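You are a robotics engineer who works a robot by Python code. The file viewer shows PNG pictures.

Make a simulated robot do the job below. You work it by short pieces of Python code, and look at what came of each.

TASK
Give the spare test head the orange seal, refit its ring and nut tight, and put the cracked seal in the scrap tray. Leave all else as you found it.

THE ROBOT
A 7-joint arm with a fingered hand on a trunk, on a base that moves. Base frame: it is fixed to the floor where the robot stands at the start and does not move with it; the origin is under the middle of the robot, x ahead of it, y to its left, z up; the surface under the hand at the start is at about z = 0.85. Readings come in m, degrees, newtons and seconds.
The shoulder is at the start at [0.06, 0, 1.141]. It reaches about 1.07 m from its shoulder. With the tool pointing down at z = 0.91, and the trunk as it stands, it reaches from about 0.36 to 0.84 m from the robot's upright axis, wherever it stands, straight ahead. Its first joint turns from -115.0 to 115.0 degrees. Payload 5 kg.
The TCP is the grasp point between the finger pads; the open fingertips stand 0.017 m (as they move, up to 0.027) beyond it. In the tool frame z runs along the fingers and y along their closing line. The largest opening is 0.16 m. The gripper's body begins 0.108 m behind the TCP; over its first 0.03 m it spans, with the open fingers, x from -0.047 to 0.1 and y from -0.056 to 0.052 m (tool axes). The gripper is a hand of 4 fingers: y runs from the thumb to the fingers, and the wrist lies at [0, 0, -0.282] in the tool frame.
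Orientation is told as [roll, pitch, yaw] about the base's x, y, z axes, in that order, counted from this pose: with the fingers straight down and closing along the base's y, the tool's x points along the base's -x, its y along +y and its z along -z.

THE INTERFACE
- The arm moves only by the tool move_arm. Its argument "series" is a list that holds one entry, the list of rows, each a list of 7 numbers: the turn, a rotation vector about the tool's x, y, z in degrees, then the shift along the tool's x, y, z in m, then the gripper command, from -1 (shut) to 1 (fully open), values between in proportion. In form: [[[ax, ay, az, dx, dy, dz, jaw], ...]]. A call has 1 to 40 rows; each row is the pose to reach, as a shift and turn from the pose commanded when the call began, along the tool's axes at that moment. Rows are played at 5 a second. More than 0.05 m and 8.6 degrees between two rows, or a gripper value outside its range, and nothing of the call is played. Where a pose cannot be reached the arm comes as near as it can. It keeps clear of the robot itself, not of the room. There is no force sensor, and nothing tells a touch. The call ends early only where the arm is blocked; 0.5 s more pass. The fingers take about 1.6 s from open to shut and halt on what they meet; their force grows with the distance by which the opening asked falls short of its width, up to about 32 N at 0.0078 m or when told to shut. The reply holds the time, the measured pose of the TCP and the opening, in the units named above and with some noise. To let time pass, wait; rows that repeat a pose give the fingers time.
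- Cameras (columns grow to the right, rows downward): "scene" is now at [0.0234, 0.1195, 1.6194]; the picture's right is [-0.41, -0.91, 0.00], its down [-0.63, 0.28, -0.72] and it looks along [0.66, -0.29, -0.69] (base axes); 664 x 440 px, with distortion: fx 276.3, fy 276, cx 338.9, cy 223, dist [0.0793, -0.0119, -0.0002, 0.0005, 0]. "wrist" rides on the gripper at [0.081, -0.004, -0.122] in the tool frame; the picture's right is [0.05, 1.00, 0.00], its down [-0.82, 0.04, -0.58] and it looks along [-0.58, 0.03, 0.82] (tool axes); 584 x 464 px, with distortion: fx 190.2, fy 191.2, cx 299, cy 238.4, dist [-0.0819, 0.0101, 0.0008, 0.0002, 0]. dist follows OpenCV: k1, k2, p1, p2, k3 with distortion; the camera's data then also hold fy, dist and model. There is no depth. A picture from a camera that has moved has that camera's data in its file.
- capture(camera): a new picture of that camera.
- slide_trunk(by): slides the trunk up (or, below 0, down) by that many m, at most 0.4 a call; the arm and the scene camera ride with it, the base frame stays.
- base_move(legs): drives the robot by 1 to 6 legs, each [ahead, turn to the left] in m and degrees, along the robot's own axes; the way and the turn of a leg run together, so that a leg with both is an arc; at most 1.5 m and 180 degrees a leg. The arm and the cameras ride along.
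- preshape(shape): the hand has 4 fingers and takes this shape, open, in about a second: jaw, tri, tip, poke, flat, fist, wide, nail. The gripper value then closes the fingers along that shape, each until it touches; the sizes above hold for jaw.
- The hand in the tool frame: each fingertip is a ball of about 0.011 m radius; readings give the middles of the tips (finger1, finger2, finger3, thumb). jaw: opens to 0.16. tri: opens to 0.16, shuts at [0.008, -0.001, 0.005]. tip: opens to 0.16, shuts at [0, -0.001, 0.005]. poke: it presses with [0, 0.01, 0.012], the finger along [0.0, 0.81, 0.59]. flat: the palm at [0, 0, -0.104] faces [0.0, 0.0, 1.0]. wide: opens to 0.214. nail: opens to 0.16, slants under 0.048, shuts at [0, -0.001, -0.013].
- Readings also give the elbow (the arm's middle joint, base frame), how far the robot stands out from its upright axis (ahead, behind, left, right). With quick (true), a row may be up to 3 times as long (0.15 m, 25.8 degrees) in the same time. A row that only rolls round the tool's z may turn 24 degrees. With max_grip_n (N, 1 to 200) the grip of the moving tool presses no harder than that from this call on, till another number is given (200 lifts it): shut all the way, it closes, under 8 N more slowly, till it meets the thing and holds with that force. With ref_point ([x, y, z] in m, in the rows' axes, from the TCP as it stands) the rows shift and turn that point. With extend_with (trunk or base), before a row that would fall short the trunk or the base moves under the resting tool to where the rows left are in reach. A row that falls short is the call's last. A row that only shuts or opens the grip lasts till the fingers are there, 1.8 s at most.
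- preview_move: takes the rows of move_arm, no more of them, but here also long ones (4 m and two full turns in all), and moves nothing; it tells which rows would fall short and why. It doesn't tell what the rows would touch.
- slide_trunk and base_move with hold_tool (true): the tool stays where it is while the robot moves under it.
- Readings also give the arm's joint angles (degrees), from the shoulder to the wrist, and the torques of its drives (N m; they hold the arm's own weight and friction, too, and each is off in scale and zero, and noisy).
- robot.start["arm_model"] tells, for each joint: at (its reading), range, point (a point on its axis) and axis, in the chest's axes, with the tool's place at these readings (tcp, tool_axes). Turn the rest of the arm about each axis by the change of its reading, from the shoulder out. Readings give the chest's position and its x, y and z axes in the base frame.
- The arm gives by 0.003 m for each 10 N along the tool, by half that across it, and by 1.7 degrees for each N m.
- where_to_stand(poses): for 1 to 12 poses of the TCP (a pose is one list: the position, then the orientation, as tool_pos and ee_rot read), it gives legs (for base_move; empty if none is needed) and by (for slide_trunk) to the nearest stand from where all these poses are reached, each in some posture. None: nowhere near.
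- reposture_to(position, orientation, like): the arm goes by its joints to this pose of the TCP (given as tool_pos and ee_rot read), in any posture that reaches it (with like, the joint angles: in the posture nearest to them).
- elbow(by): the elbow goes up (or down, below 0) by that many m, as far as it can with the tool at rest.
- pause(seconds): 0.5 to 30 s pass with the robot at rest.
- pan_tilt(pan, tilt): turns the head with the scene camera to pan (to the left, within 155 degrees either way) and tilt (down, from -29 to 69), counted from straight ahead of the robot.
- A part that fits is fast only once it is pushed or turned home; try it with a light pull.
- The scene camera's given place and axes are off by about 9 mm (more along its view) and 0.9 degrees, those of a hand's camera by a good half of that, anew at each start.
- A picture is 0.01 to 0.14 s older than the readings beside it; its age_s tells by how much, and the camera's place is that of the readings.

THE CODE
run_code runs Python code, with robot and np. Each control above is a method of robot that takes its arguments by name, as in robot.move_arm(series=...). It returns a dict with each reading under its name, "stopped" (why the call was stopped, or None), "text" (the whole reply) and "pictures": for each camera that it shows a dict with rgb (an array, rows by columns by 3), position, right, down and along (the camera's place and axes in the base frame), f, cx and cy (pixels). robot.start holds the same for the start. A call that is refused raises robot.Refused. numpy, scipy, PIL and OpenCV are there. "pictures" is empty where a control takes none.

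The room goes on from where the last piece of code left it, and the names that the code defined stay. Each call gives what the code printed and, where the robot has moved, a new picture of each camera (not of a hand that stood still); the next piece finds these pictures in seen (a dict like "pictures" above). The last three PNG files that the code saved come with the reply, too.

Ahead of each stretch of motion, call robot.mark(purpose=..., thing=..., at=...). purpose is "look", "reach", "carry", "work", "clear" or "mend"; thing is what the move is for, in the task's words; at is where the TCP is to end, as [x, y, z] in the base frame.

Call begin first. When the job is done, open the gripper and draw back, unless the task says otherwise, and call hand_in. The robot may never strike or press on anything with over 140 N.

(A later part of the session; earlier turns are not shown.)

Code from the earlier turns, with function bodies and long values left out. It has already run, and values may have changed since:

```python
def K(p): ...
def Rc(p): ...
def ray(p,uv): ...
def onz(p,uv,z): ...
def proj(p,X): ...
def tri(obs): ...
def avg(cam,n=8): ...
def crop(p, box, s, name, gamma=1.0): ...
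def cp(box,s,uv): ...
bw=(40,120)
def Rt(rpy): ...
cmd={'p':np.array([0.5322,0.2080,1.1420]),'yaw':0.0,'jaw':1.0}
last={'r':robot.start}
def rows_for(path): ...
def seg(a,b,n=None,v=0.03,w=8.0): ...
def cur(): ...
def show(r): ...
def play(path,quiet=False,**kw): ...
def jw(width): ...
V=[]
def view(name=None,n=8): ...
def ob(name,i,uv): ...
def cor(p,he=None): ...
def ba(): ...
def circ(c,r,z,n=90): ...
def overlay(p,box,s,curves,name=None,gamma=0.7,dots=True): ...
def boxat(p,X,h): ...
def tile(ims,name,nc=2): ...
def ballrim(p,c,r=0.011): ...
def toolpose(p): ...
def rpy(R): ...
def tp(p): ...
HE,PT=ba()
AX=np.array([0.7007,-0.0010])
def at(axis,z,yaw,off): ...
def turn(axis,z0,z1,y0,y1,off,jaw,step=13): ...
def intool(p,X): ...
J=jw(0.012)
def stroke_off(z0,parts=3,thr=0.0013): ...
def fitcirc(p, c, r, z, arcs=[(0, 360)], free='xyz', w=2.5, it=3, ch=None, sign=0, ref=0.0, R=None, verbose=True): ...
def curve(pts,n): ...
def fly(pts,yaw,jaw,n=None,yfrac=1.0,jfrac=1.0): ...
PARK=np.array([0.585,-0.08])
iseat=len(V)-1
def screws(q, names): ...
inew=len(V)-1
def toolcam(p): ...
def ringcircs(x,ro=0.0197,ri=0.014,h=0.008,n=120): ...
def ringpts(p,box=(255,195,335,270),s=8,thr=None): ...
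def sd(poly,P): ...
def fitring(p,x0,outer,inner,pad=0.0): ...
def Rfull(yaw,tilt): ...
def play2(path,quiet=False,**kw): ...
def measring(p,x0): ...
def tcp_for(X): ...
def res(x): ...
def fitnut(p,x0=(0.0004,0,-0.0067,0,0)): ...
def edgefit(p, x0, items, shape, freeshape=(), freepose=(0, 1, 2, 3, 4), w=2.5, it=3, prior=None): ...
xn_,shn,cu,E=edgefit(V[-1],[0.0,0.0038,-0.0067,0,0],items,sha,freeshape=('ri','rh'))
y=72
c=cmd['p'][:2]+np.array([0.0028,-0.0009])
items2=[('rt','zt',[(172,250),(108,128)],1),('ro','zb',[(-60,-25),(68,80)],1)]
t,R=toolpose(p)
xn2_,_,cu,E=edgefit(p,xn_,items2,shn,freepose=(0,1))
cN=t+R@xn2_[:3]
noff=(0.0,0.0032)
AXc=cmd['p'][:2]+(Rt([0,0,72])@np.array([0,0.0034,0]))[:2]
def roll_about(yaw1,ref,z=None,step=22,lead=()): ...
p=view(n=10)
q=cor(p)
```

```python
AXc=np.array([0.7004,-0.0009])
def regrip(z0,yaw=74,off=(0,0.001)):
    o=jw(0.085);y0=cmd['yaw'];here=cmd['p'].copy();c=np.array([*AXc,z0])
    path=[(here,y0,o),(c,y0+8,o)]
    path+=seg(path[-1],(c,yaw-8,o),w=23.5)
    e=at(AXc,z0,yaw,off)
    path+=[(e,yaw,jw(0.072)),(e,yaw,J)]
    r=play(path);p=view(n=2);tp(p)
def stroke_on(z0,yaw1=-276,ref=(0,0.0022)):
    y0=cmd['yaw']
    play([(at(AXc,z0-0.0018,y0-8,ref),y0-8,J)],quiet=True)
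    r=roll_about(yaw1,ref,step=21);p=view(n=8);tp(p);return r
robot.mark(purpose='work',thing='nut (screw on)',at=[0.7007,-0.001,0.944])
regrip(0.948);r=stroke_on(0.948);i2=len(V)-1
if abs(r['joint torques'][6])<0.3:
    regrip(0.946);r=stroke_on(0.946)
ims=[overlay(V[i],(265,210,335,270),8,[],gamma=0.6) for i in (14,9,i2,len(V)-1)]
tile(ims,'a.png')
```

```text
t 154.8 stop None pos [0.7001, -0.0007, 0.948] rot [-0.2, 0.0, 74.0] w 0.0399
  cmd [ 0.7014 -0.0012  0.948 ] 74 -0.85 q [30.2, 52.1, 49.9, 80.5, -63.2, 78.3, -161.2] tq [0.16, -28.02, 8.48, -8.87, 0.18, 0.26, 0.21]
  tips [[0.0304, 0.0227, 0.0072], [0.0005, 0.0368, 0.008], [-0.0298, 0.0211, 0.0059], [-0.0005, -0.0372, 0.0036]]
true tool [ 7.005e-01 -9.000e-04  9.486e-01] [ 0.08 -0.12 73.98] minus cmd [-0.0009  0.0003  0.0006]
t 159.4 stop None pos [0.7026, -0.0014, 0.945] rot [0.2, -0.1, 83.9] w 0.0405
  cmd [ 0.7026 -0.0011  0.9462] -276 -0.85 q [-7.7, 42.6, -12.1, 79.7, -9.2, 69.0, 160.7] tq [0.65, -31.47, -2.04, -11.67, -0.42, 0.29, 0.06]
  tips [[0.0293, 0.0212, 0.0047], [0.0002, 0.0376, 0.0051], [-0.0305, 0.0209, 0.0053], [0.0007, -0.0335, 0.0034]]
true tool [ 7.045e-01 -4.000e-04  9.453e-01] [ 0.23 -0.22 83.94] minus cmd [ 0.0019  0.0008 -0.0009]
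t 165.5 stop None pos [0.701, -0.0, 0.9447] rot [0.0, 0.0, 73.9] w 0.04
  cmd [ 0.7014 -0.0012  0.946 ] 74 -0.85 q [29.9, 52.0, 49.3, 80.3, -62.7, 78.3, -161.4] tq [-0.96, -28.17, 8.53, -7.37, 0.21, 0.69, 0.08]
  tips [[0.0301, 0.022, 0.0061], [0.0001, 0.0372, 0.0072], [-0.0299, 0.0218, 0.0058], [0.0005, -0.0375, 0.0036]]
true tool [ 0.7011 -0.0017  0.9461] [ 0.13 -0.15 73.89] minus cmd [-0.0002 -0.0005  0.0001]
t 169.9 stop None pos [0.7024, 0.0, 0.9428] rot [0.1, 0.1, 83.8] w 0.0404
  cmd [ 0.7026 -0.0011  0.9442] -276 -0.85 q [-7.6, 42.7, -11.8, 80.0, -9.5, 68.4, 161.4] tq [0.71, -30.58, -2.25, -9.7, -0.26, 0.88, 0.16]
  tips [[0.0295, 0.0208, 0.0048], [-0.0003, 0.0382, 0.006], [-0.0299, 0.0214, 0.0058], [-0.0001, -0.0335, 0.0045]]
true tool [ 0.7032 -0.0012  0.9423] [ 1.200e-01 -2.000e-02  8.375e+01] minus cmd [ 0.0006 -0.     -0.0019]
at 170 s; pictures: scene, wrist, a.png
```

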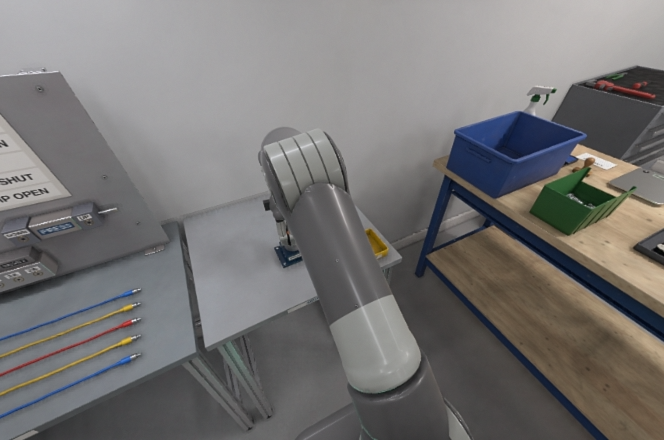

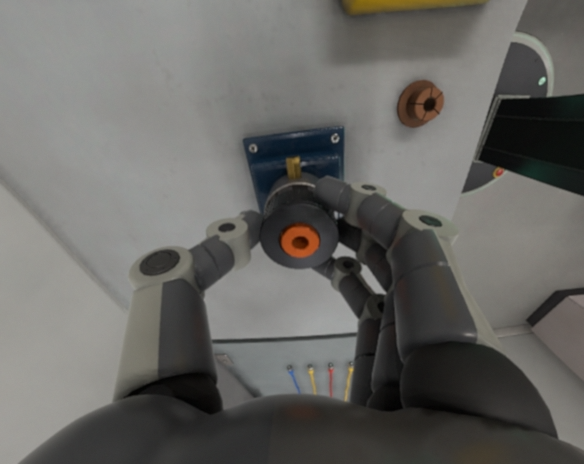

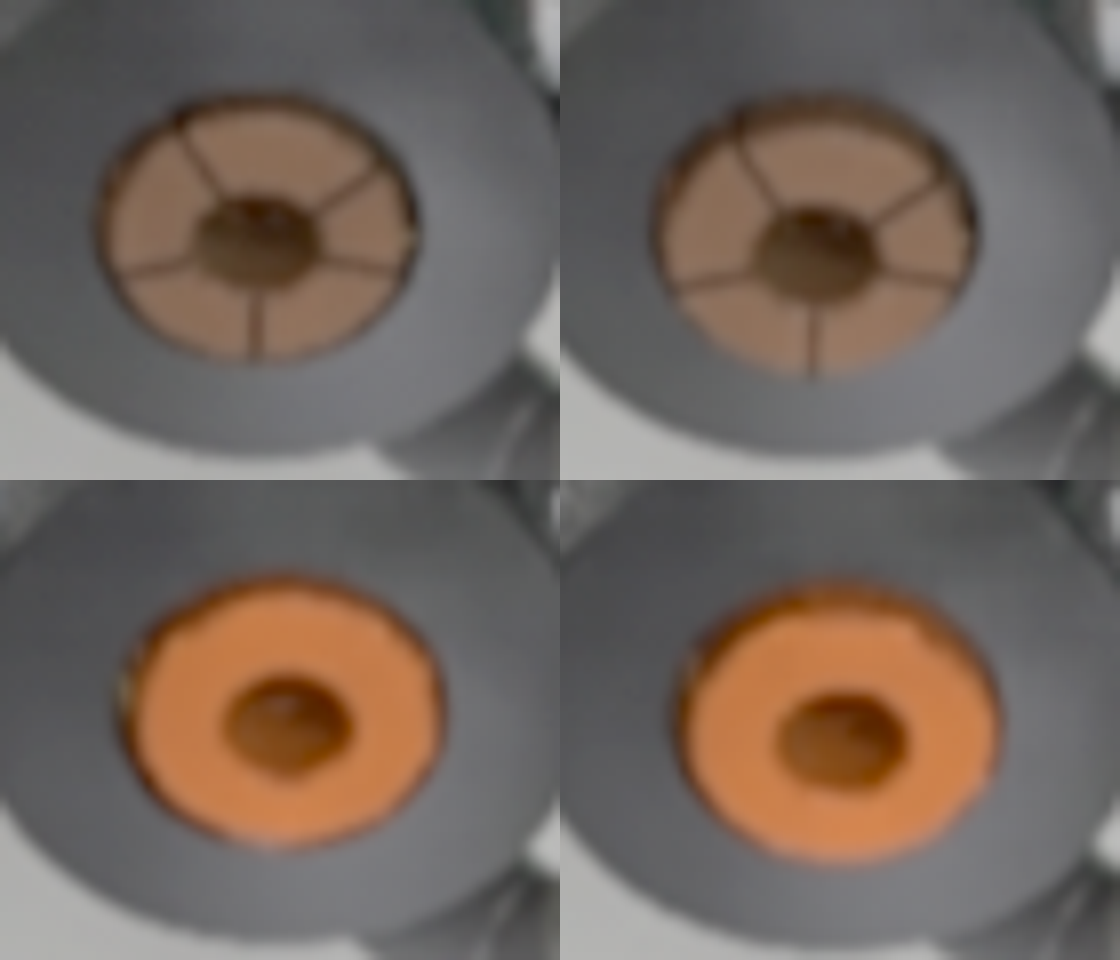

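```python
regrip(0.9438);r=stroke_on(0.9436,yaw1=-216)
if abs(r['joint torques'][6])<0.35:
    r=roll_about(-276,(0,0.0022),step=15);p=view(n=8);tp(p)
ims=[overlay(V[i],(265,210,335,275),9,[],gamma=0.6) for i in (5,len(V)-1)]
tile(ims,'a.png')
```

```text
t 176.0 stop None pos [0.7003, 0.0001, 0.9446] rot [0.1, -0.1, 74.1] w 0.0412
  cmd [ 0.7014 -0.0012  0.9438] 74 -0.85 q [30.4, 52.6, 50.3, 80.6, -63.8, 78.4, -160.9] tq [0.86, -28.28, 8.95, -8.93, -0.17, 0.09, 0.03]
  tips [[0.03, 0.0206, 0.0059], [0.0003, 0.0372, 0.0062], [-0.03, 0.0211, 0.0064], [0.0003, -0.0376, 0.0041]]
true tool [ 7.007e-01 -5.000e-04  9.441e-01] [ 0.16 -0.15 74.06] minus cmd [-0.0006  0.0006  0.0003]
t 179.8 stop None pos [0.7011, 0.002, 0.9423] rot [0.2, -0.1, 143.7] w 0.0408
  cmd [7.017e-01 9.000e-04 9.418e-01] -216 -0.85 q [0.6, 42.2, 1.2, 80.2, -19.7, 67.9, 108.6] tq [0.25, -26.78, -0.12, -8.75, -0.54, 0.35, 0.14]
  tips [[0.0302, 0.0203, 0.0055], [0.0003, 0.0372, 0.0062], [-0.0303, 0.0196, 0.0048], [-0.0004, -0.0346, 0.0029]]
true tool [0.7014 0.0013 0.9413] [ 2.7000e-01 -1.1000e-01  1.4369e+02] minus cmd [-0.0003  0.0004 -0.0005]
t 181.0 stop None pos [0.7018, 0.0006, 0.9411] rot [0.0, -0.1, 83.7] w 0.0406
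  cmd [ 0.7026 -0.0011  0.9418] -276 -0.85 q [-7.0, 42.6, -10.8, 80.2, -10.0, 68.0, 162.1] tq [0.81, -28.51, -3.36, -9.66, -0.4, 0.29, 0.13]
  tips [[0.0302, 0.0203, 0.0055], [0.0003, 0.0372, 0.0062], [-0.0303, 0.0196, 0.0048], [-0.0004, -0.0346, 0.0029]]
true tool [ 0.7035 -0.0016  0.9417] [ 3.000e-02 -6.000e-02  8.358e+01] minus cmd [ 0.0009 -0.0005 -0.0001]
at 181 s; pictures: scene, wrist, a.png
```

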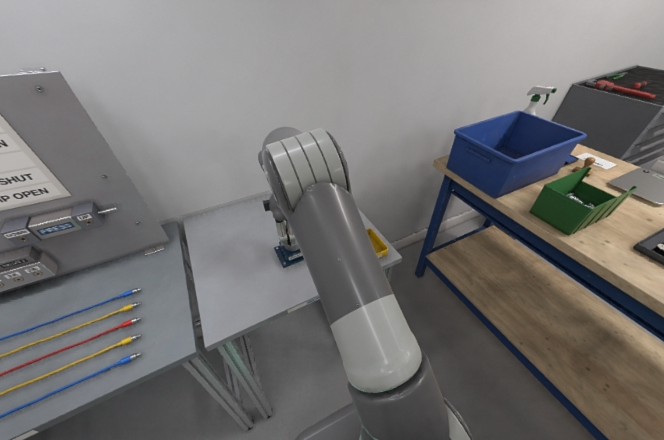

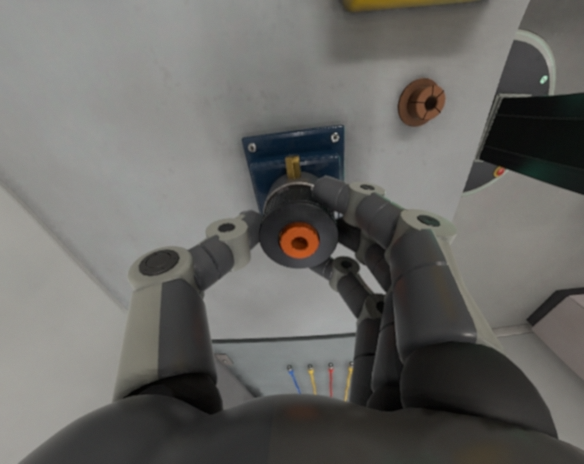

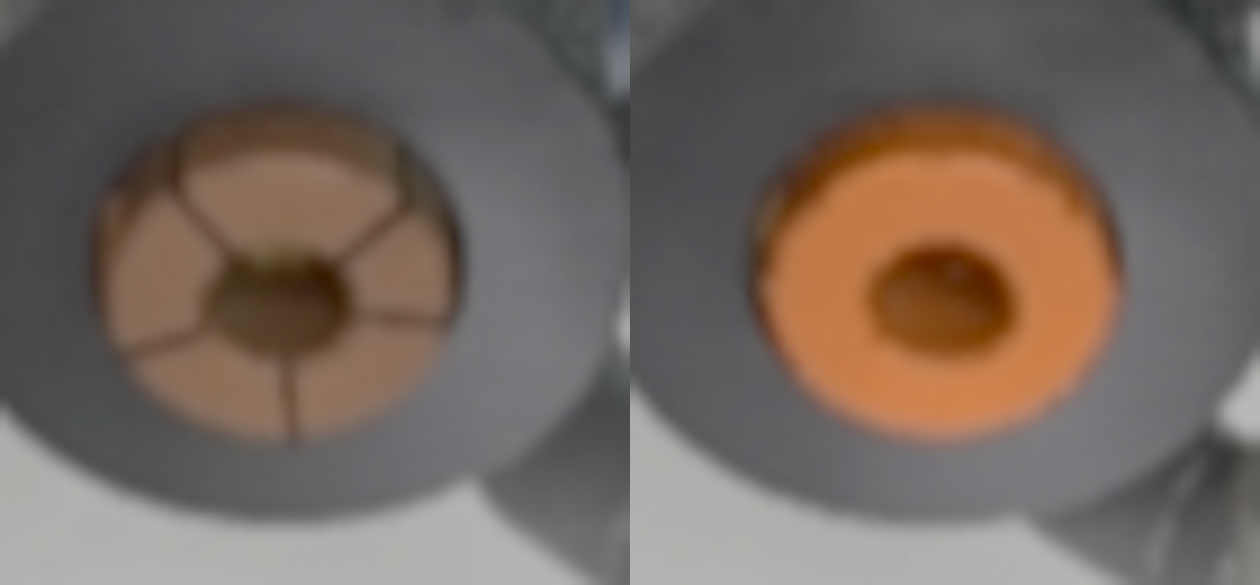

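```python
robot.mark(purpose='work',thing='nut (tighten)',at=[0.7007,-0.001,0.941])
regrip(0.9422,yaw=70)
ref=(0,0.0018)
def yawerr(r): return ((r['ee_rot'][2]-cmd['yaw']+180)%360)-180
for k in range(10):
    y0=cmd['yaw']
    r=play(turn(AXc,cmd['p'][2],0.9412,y0,y0-(32 if k==0 else 24),ref,J,step=8.1),quiet=True)
    print(k,cmd['yaw'],'lag',round(yawerr(r),1),'tq7',r['joint torques'][6],'w',r['gripper_width'],r['fingertips'])
    if r['stopped'] or abs(r['joint torques'][6])>0.45: break
p=view(n=8);tp(p)
ims=[overlay(V[i],(245,170,355,280),7,[],gamma=0.6) for i in (len(V)-2,len(V)-1)]
tile(ims,'a.png')
```

```text
t 187.1 stop None pos [0.7018, -0.001, 0.9418] rot [0.1, 0.0, 69.9] w 0.0407
  cmd [ 0.7013 -0.0012  0.9422] 70 -0.85 q [30.0, 52.6, 49.6, 80.4, -63.4, 78.0, -156.7] tq [-1.0, -27.81, 8.85, -7.82, 0.47, 0.78, 0.08]
  tips [[0.03, 0.0218, 0.0062], [0.0003, 0.0372, 0.0062], [-0.0306, 0.022, 0.0056], [0.0001, -0.0364, 0.004]]
true tool [ 7.023e-01 -7.000e-04  9.419e-01] [1.500e-01 1.000e-02 6.975e+01] minus cmd [ 0.0009  0.0005 -0.0003]
0 38.0 lag 0.1 tq7 0.16 w 0.04 [[0.0299, 0.0211, 0.005], [0.0004, 0.0376, 0.0056], [-0.0302, 0.0209, 0.0055], [0.0002, -0.0342, 0.0038]]
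1 14.0 lag 0.0 tq7 0.16 w 0.04 [[0.0299, 0.0211, 0.005], [0.0004, 0.0376, 0.0056], [-0.0302, 0.0209, 0.0055], [-0.0004, -0.0331, 0.0047]]
2 -10.0 lag 0.2 tq7 0.21 w 0.04 [[0.0299, 0.0211, 0.005], [0.0004, 0.0376, 0.0056], [-0.0302, 0.0209, 0.0055], [-0.0004, -0.0331, 0.0047]]
3 -34.0 lag 0.9 tq7 0.61 w 0.0404 [[0.0302, 0.0207, 0.0047], [0.0004, 0.0376, 0.0056], [-0.0302, 0.0209, 0.0055], [-0.0004, -0.0331, 0.0047]]
true tool [ 0.6987 -0.0036  0.9407] [  0.32  -0.14 -33.29] minus cmd [-0.0007 -0.0012 -0.0005]
at 191 s; pictures: scene, wrist, a.png
```

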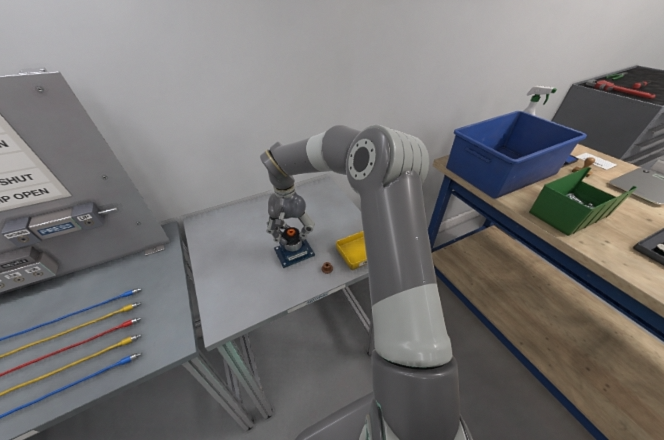

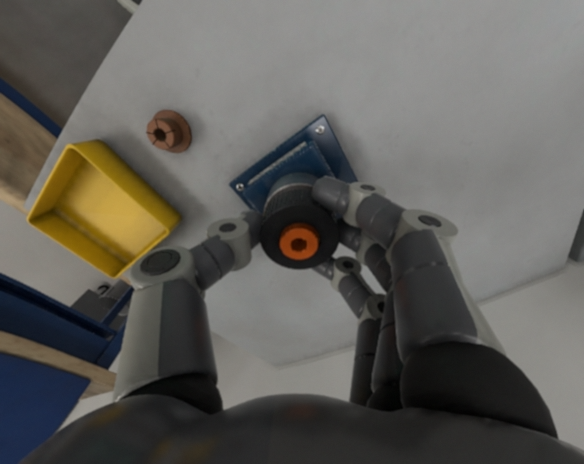

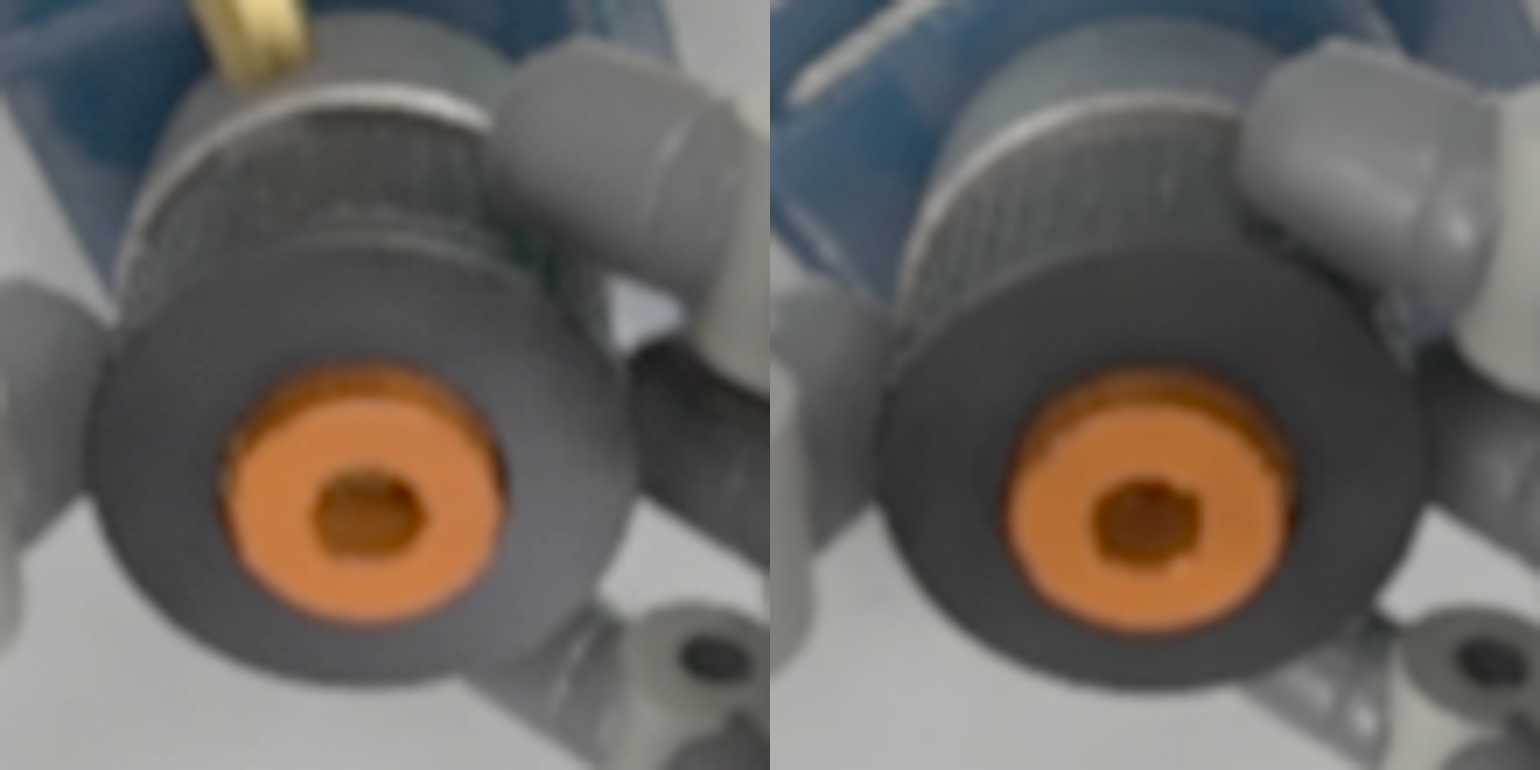

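```python
for k in range(3):
    y0=cmd['yaw']
    r=play(turn(AXc,0.9412,0.9412,y0,y0-8,ref,J,step=4.1),quiet=True)
    p=view(n=6)
    print(k,cmd['yaw'],'lag',round(yawerr(r),1),'tq7',r['joint torques'][6],'w',r['gripper_width'],r['fingertips'])
    if r['stopped'] or abs(r['joint torques'][6])>1.6: break
ims=[overlay(V[i],(245,170,355,280),7,[],gamma=0.6) for i in range(len(V)-k-2,len(V))]
tile(ims,'a.png')
```

```text
0 -42.0 lag 1.4 tq7 0.8 w 0.0404 [[0.0302, 0.0207, 0.0047], [0.0004, 0.0376, 0.0056], [-0.0302, 0.0209, 0.0055], [-0.0005, -0.0342, 0.0045]]
1 -50.0 lag 1.6 tq7 1.09 w 0.0404 [[0.0302, 0.0207, 0.0047], [0.0004, 0.0376, 0.0056], [-0.03, 0.0228, 0.005], [-0.0005, -0.0342, 0.0045]]
2 -58.0 lag 2.1 tq7 1.17 w 0.0405 [[0.0302, 0.0207, 0.0047], [0.0004, 0.0376, 0.0056], [-0.03, 0.0228, 0.005], [-0.0005, -0.0342, 0.0045]]
at 193 s; pictures: scene, wrist, a.png
```

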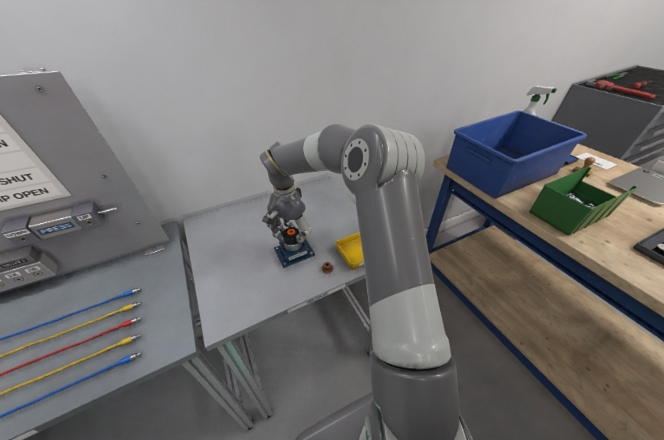

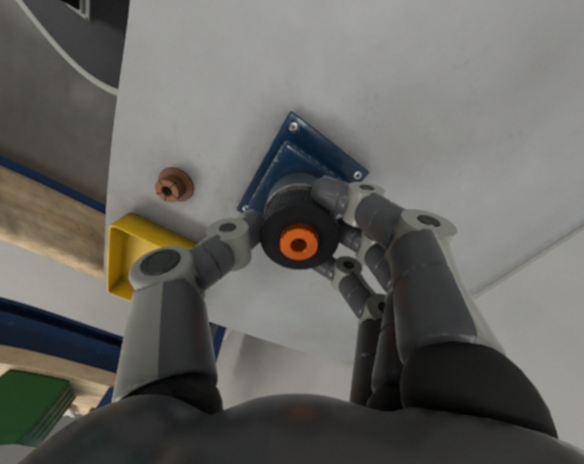

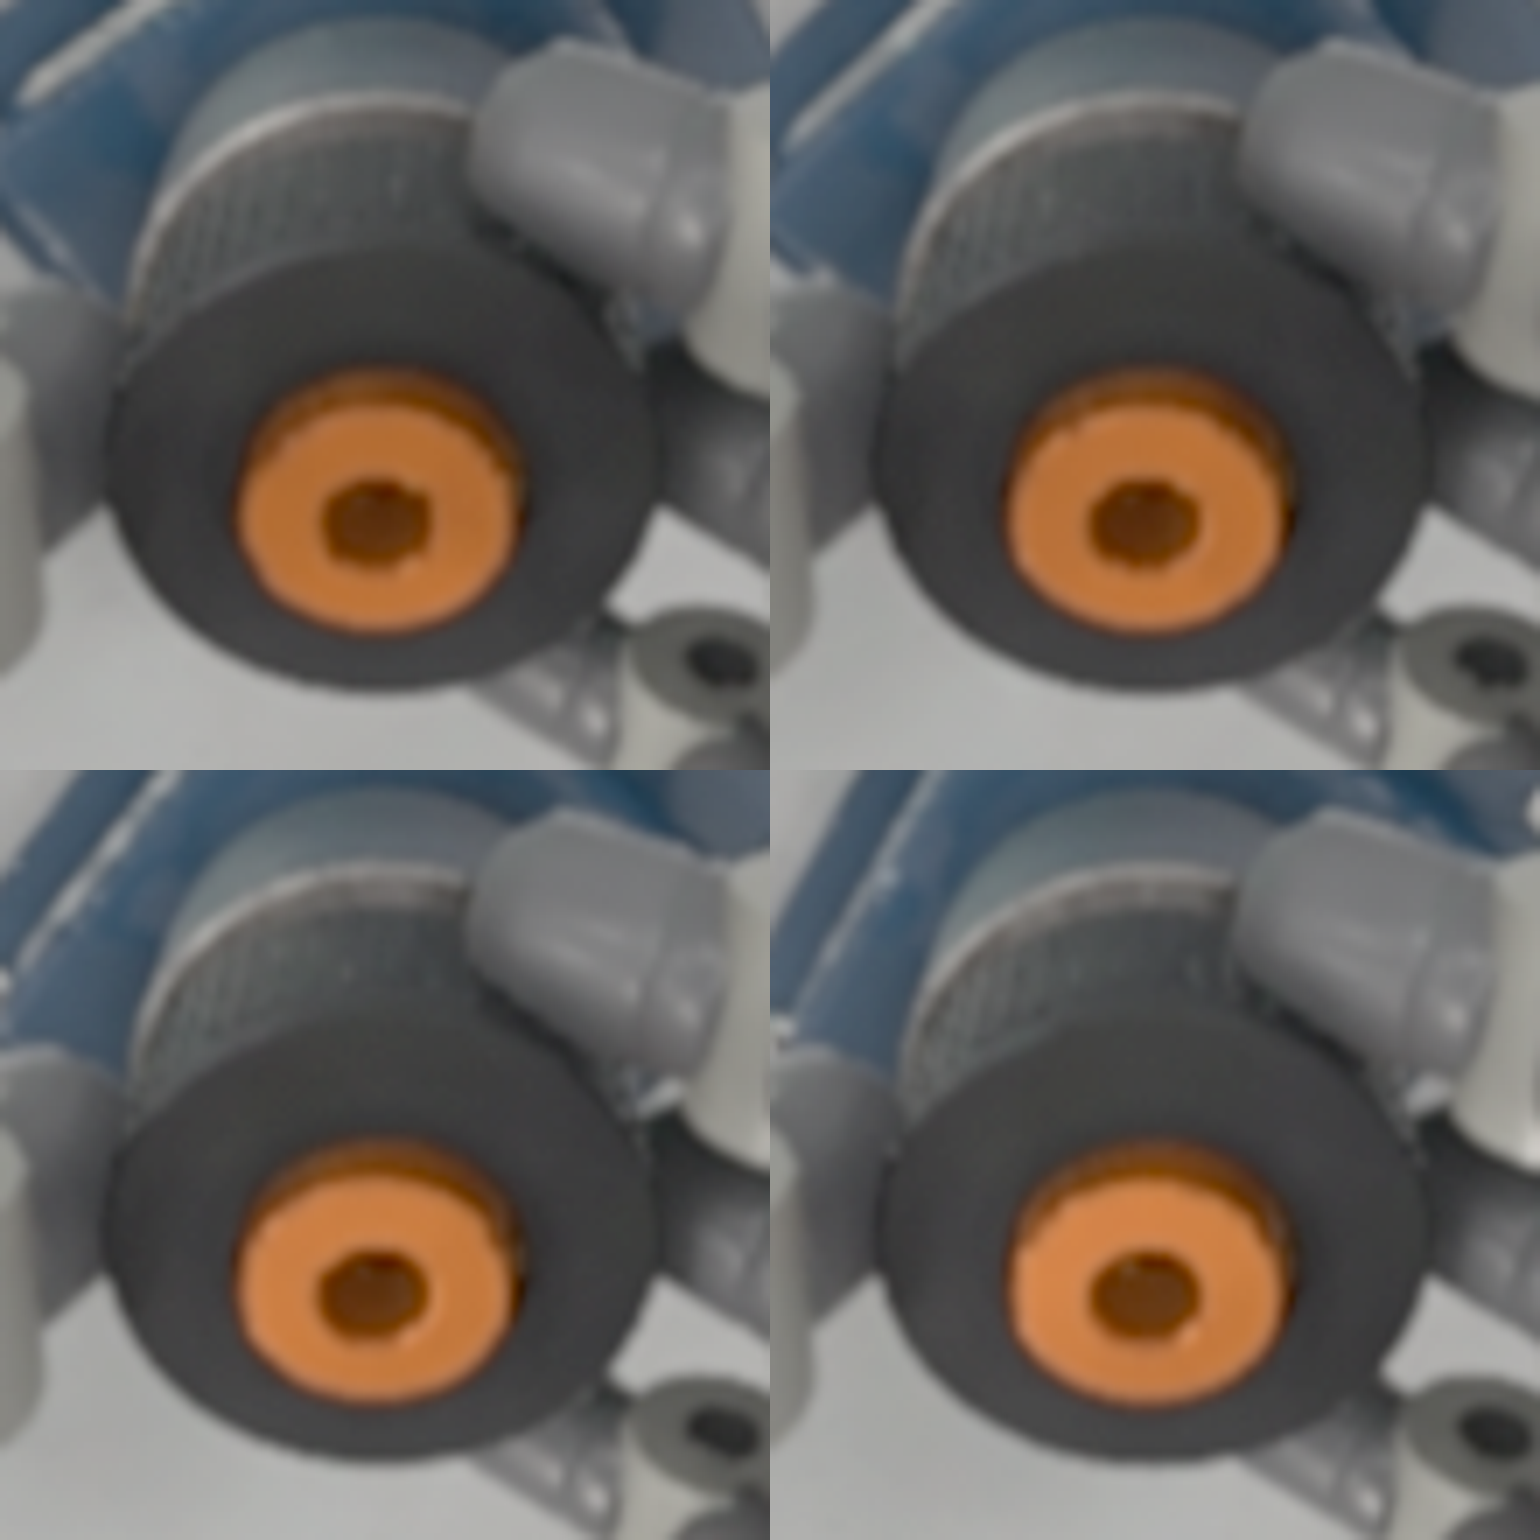

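```python
prev=1.17
for k in range(3):
    y0=cmd['yaw']
    r=play(turn(AXc,0.9412,0.9412,y0,y0-7,ref,J,step=3.6),quiet=True)
    p=view(n=8)
    tq=r['joint torques'][6]
    print(k,cmd['yaw'],'lag',round(yawerr(r),1),'tq7',tq,'w',r['gripper_width'],r['fingertips'])
    if r['stopped'] or tq>1.7: break
ims=[overlay(V[i],(245,170,355,280),7,[],gamma=0.6) for i in range(len(V)-k-2,len(V))]
tile(ims,'a.png')
```

```text
0 -65.0 lag 1.6 tq7 0.76 w 0.0406 [[0.03, 0.0179, 0.0038], [0.0004, 0.0376, 0.0056], [-0.03, 0.0236, 0.0049], [-0.0005, -0.0342, 0.0045]]
1 -72.0 lag 1.6 tq7 0.84 w 0.0402 [[0.0294, 0.015, 0.0039], [0.0004, 0.0376, 0.0056], [-0.0296, 0.0261, 0.0054], [-0.0001, -0.0331, 0.0031]]
2 -79.0 lag 1.2 tq7 0.77 w 0.0397 [[0.0298, 0.0176, 0.0048], [0.0004, 0.0376, 0.0056], [-0.0301, 0.0215, 0.0051], [-0.0001, -0.0331, 0.0031]]
at 196 s; pictures: scene, wrist, a.png
```

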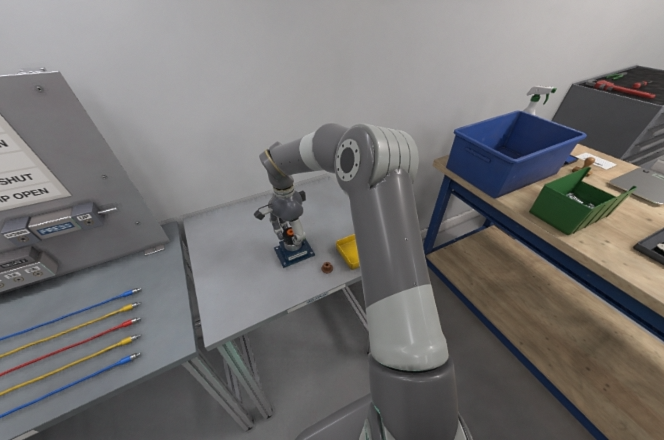

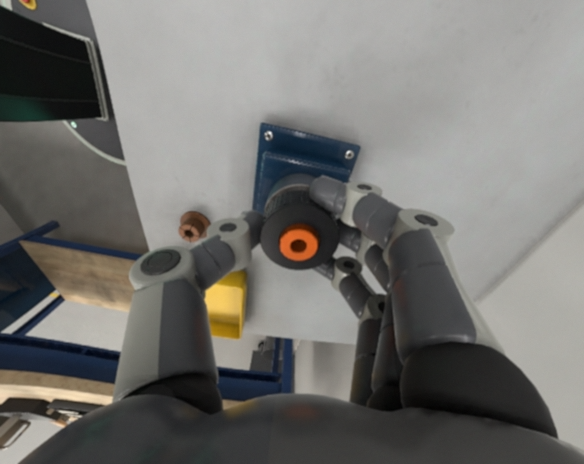

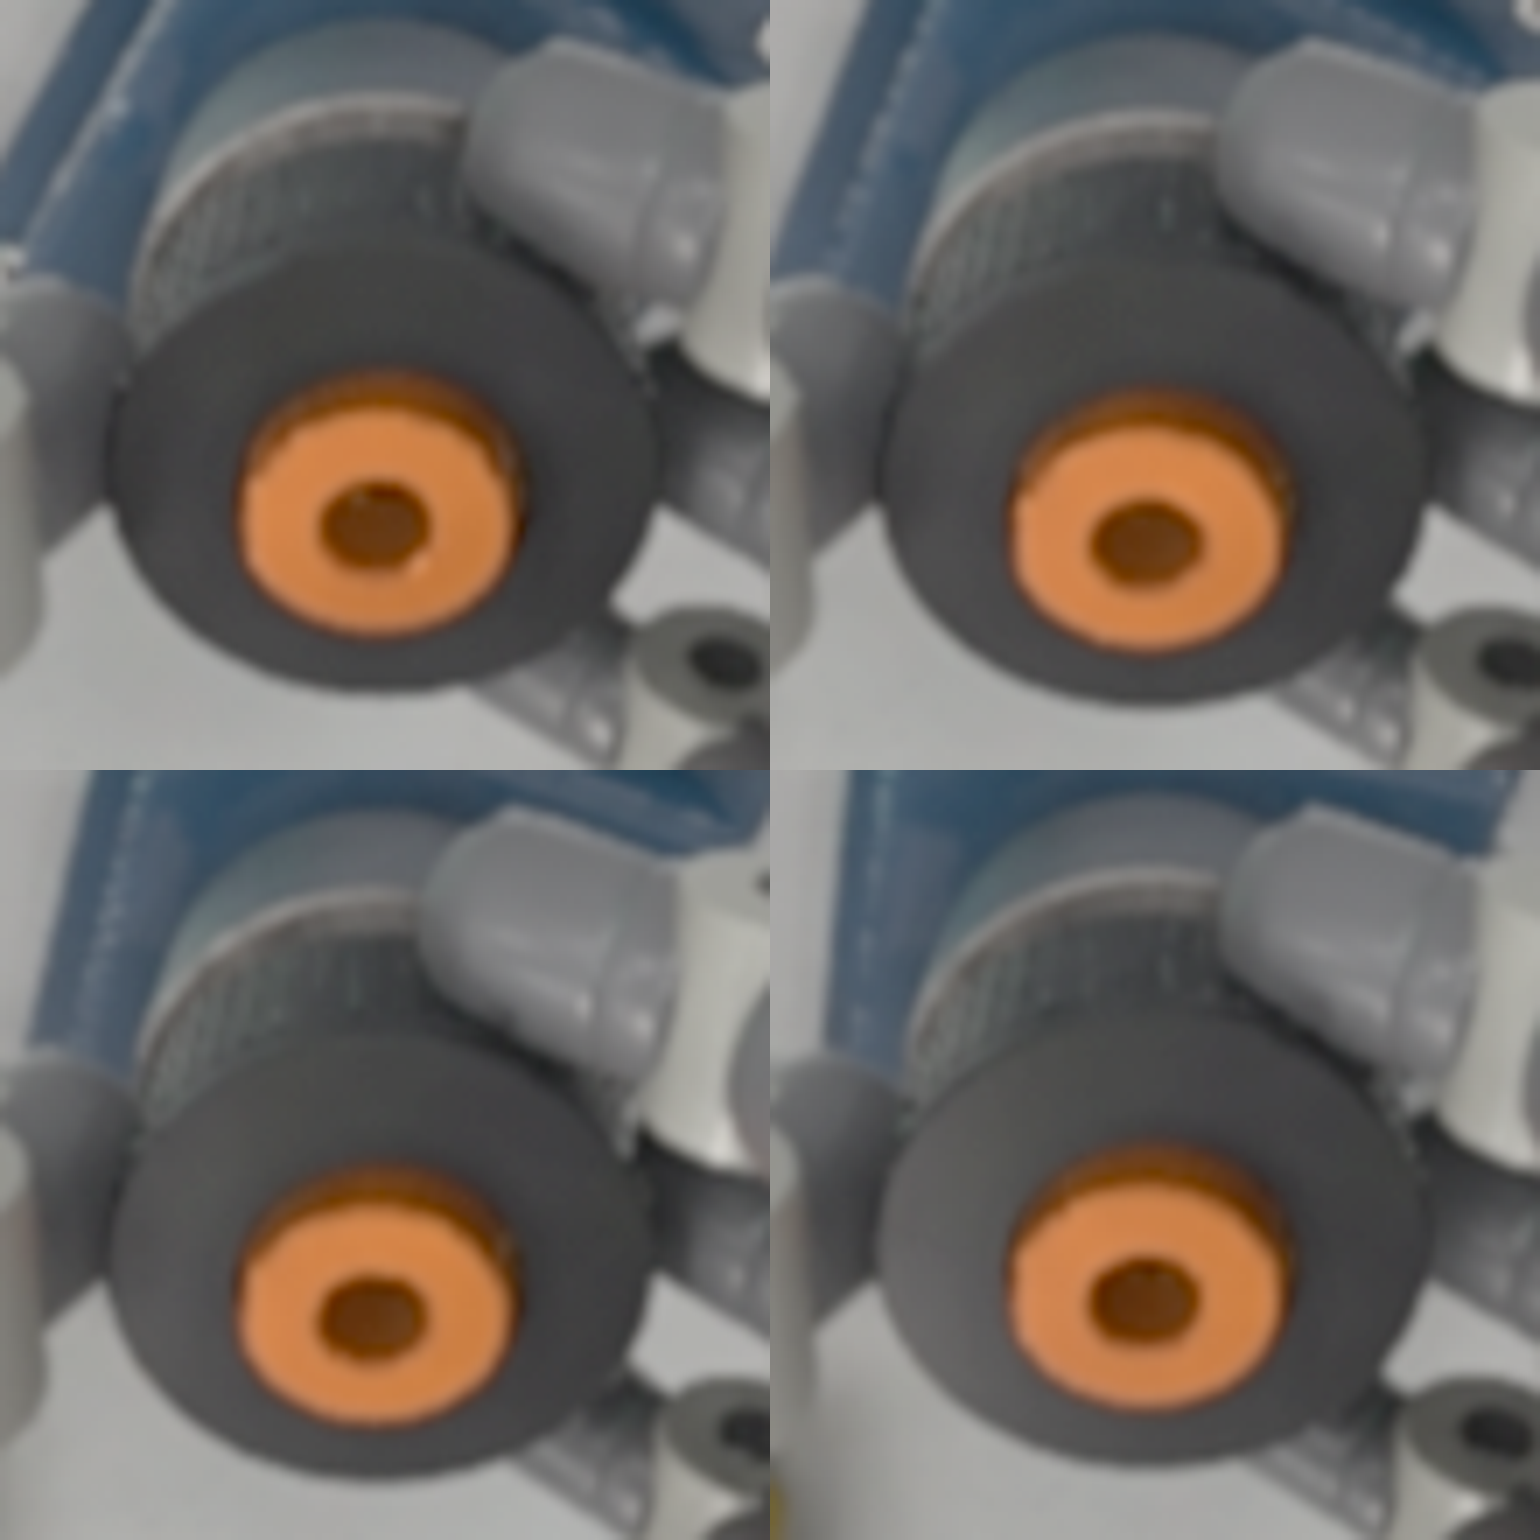

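```python
robot.mark(purpose='clear',thing='nut',at=[0.698,-0.004,0.99])
o=jw(0.08);y=cmd['yaw'];b=cmd['p'].copy()
r=play([(b,y,o),(np.array([*AXc,0.953]),y+3,o),(np.array([*AXc,0.972]),y+11,o),(np.array([0.697,-0.004,0.988]),y+19,o)])
p=view(n=16);tp(p);ifin=len(V)-1
for i in (2,3,4,ifin):
    q=cor(V[i])
    h=fitcirc(q,AX,0.0055,0.9588,free='xy',w=3,verbose=False)
    a=fitcirc(q,h[:2],0.0284,0.952,arcs=[(100,260)],free='z',w=3,sign=1,verbose=False)
    a2=fitcirc(q,h[:2],0.0284,0.952,arcs=[(100,260)],free='xyz',w=3,sign=1,verbose=False)
    print(i,h.round(4),a.round(4),a2.round(4))
ims=[overlay(cor(V[i]),boxat(cor(V[i]),[*AX,0.94],45),8,[circ(AX,0.0284,0.952)],gamma=0.6) for i in (3,ifin)]
tile(ims,'a.png')
ims=[overlay(V[iseat],(60,0,340,170),4,[],gamma=0.9),overlay(V[3],(380,0,584,180),4,[],gamma=0.9)]
tile(ims,'b.png',nc=1)
```

```text
t 197.8 stop None pos [0.6969, -0.0039, 0.9884] rot [-0.1, -0.2, -59.8] w 0.0808
  cmd [ 0.697 -0.004  0.988] -60.0 0.0 q [21.2, 42.3, 32.8, 79.8, -45.4, 76.4, -36.5] tq [-0.64, -27.16, 4.81, -10.5, -0.02, 0.05, 0.07]
  tips [[0.0296, 0.0513, 0.0062], [-0.0004, 0.0507, 0.0061], [-0.03, 0.0505, 0.0067], [0.0005, -0.0541, 0.0036]]
true tool [ 0.6966 -0.0035  0.9877] [ 4.000e-02 -8.000e-02 -5.993e+01] minus cmd [-0.0004  0.0005 -0.0003]
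2 [ 7.003e-01 -8.000e-04  9.588e-01  5.500e-03] [ 7.003e-01 -8.000e-04  9.519e-01  2.840e-02] [ 0.7001 -0.0013  0.951   0.0284]
3 [ 7.009e-01 -9.000e-04  9.588e-01  5.500e-03] [ 7.009e-01 -9.000e-04  9.527e-01  2.840e-02] [ 7.008e-01 -8.000e-04  9.526e-01  2.840e-02]
4 [ 7.005e-01 -7.000e-04  9.588e-01  5.500e-03] [ 7.005e-01 -7.000e-04  9.529e-01  2.840e-02] [7.005e-01 3.000e-04 9.520e-01 2.840e-02]
85 [ 0.6996 -0.0012  0.9588  0.0055] [ 0.6996 -0.0012  0.9519  0.0284] [ 0.7016 -0.0027  0.9486  0.0284]
at 198 s; pictures: scene, wrist, a.png, b.png
```

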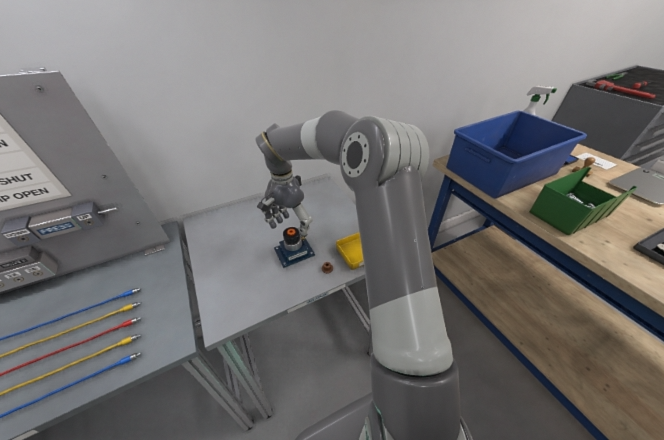

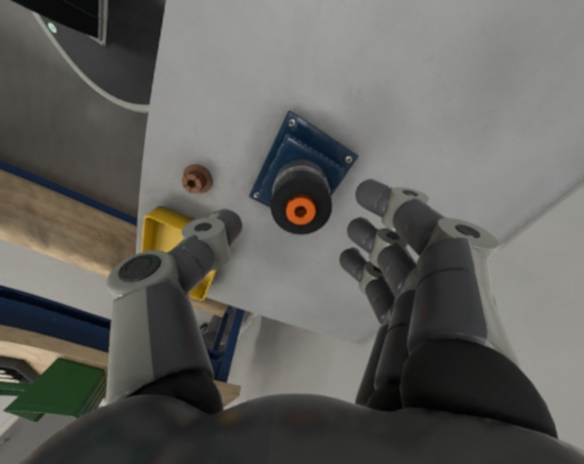

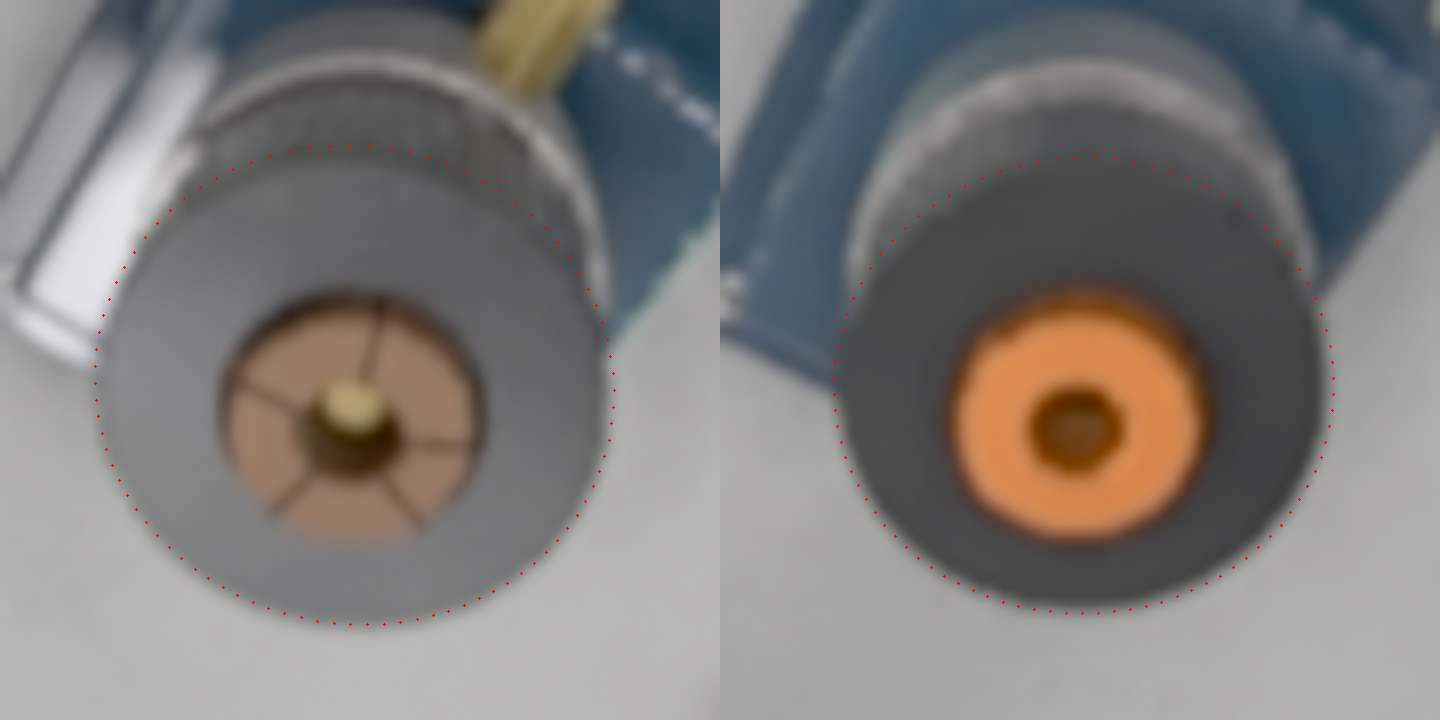

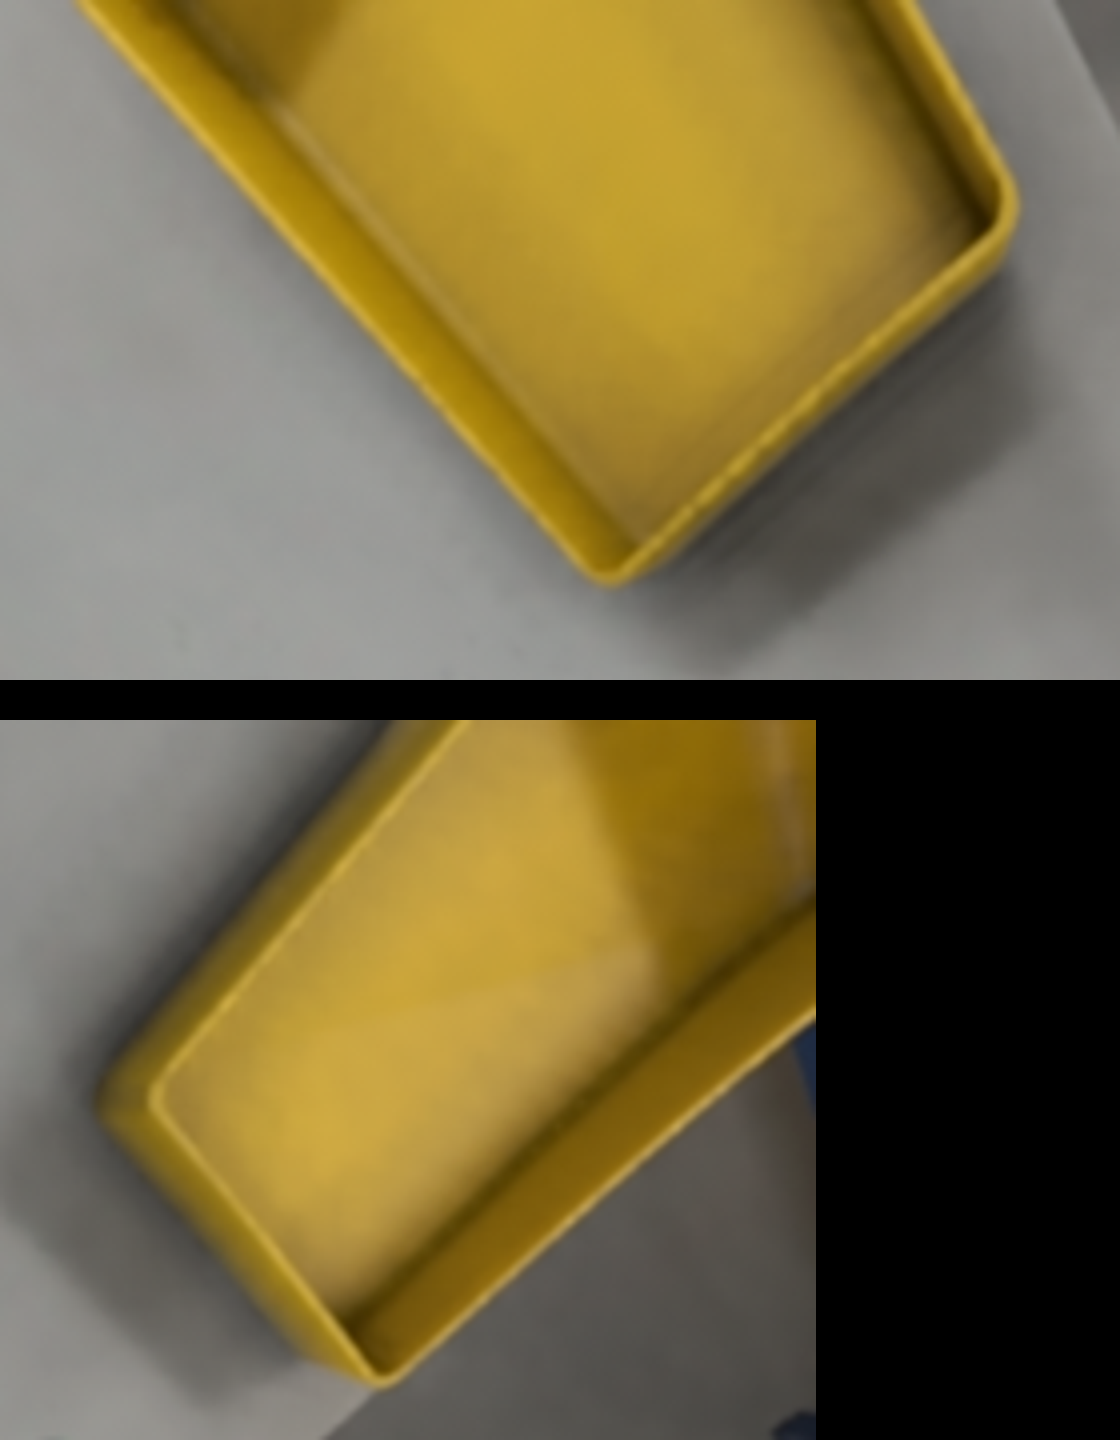

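```python
A,Bv,Z=cor(V[iseat]),cor(V[3]),cor(V[0])
FL=tri([(A,cp((60,0),4,(608,585))),(Bv,cp((380,0),4,(148,1098-720))),(Z,cp(bw,5,(510,447)))]);print(FL)
NL=tri([(A,cp((60,0),4,(1020,208))),(Bv,cp((380,0),4,(381,1388-720))),(Z,cp(bw,5,(388,180)))]);print(NL)
zr=(FL[0][2]+NL[0][2])/2
for uv in [(98,208),(245,452)]: print(onz(Z,cp(bw,5,uv),zr))
q=cor(V[ifin-1]);
for i in (inew,ifin):
    q=cor(V[i]);fitcirc(q,PARK,0.0055,0.874,free='xy',w=3)
Sx=avg('scene',16);crop(Sx,(310,220,400,290),12,'a.png',0.8)
```

```text
(array([ 0.65720275, -0.14450681,  0.88836121]), [0.0017057254868029067, 0.0008341092024256564, 0.0010506165305562108])
(array([ 0.54099084, -0.15238762,  0.88686972]), [0.0011127163452644907, 0.0009516251366014318, 0.0004344839210539608])
[ 0.55125013 -0.29428473  0.88761546]
[ 0.66587954 -0.29028191  0.88761546]
circle [ 0.5844 -0.0806  0.874   0.0055] rms 0.31 72 / 72
circle [ 0.5838 -0.0805  0.874   0.0055] rms 0.22 72 / 72
at 198 s; pictures: a.png
```

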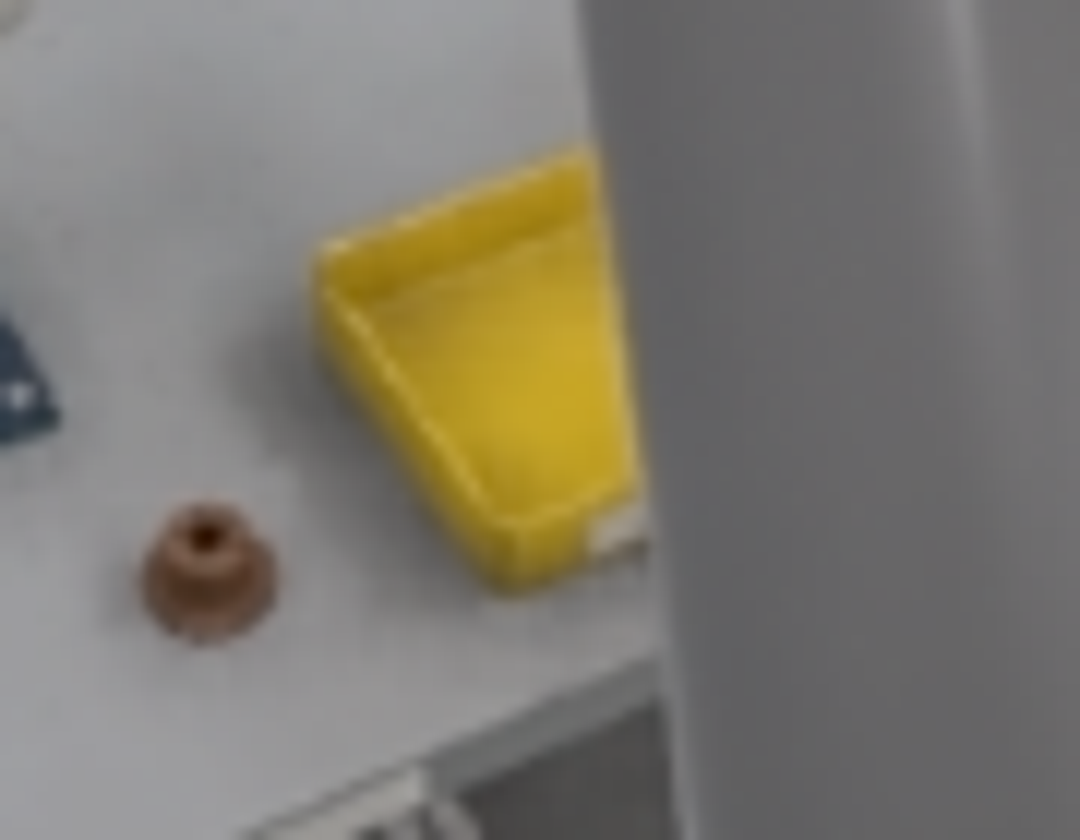

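```python
robot.mark(purpose='reach',thing='cracked seal',at=[0.5842,-0.0805,0.8738])
c=(0.5845,-0.0805)
path=fly([(0.665,-0.027,0.992),(0.61,-0.063,0.972),(0.588,-0.078,0.935),(*c,0.902)],46,jw(0.046),n=14,yfrac=0.93,jfrac=0.6)
r=play(path)
p=view(n=8);tp(p);q=cor(p)
h=fitcirc(q,c,0.0055,0.874,free='xy',w=3);print(intool(p,h[:3]))
Sx=avg('scene',24);crop(Sx,(325,225,395,280),16,'a.png',0.9)
```

```text
t 200.9 stop None pos [0.5832, -0.0788, 0.9017] rot [0.1, 0.0, 46.1] w 0.0459
  cmd [ 0.5845 -0.0805  0.902 ] 46.0 -0.425 q [47.0, 43.3, 50.2, 106.1, -58.4, 60.2, -128.5] tq [0.24, -23.02, 7.98, -6.97, -0.05, 0.01, 0.11]
  tips [[0.0301, 0.0332, 0.0056], [-0.0002, 0.0333, 0.0055], [-0.03, 0.033, 0.0059], [0.0012, -0.0351, 0.0044]]
true tool [ 0.583  -0.0793  0.9012] [1.700e-01 3.000e-02 4.594e+01] minus cmd [-0.0015  0.0012 -0.0008]
circle [ 0.5818 -0.0799  0.874   0.0055] rms 0.26 72 / 72
[0.00122356 0.00037834 0.02717656]
at 201 s; pictures: scene, wrist, a.png
```

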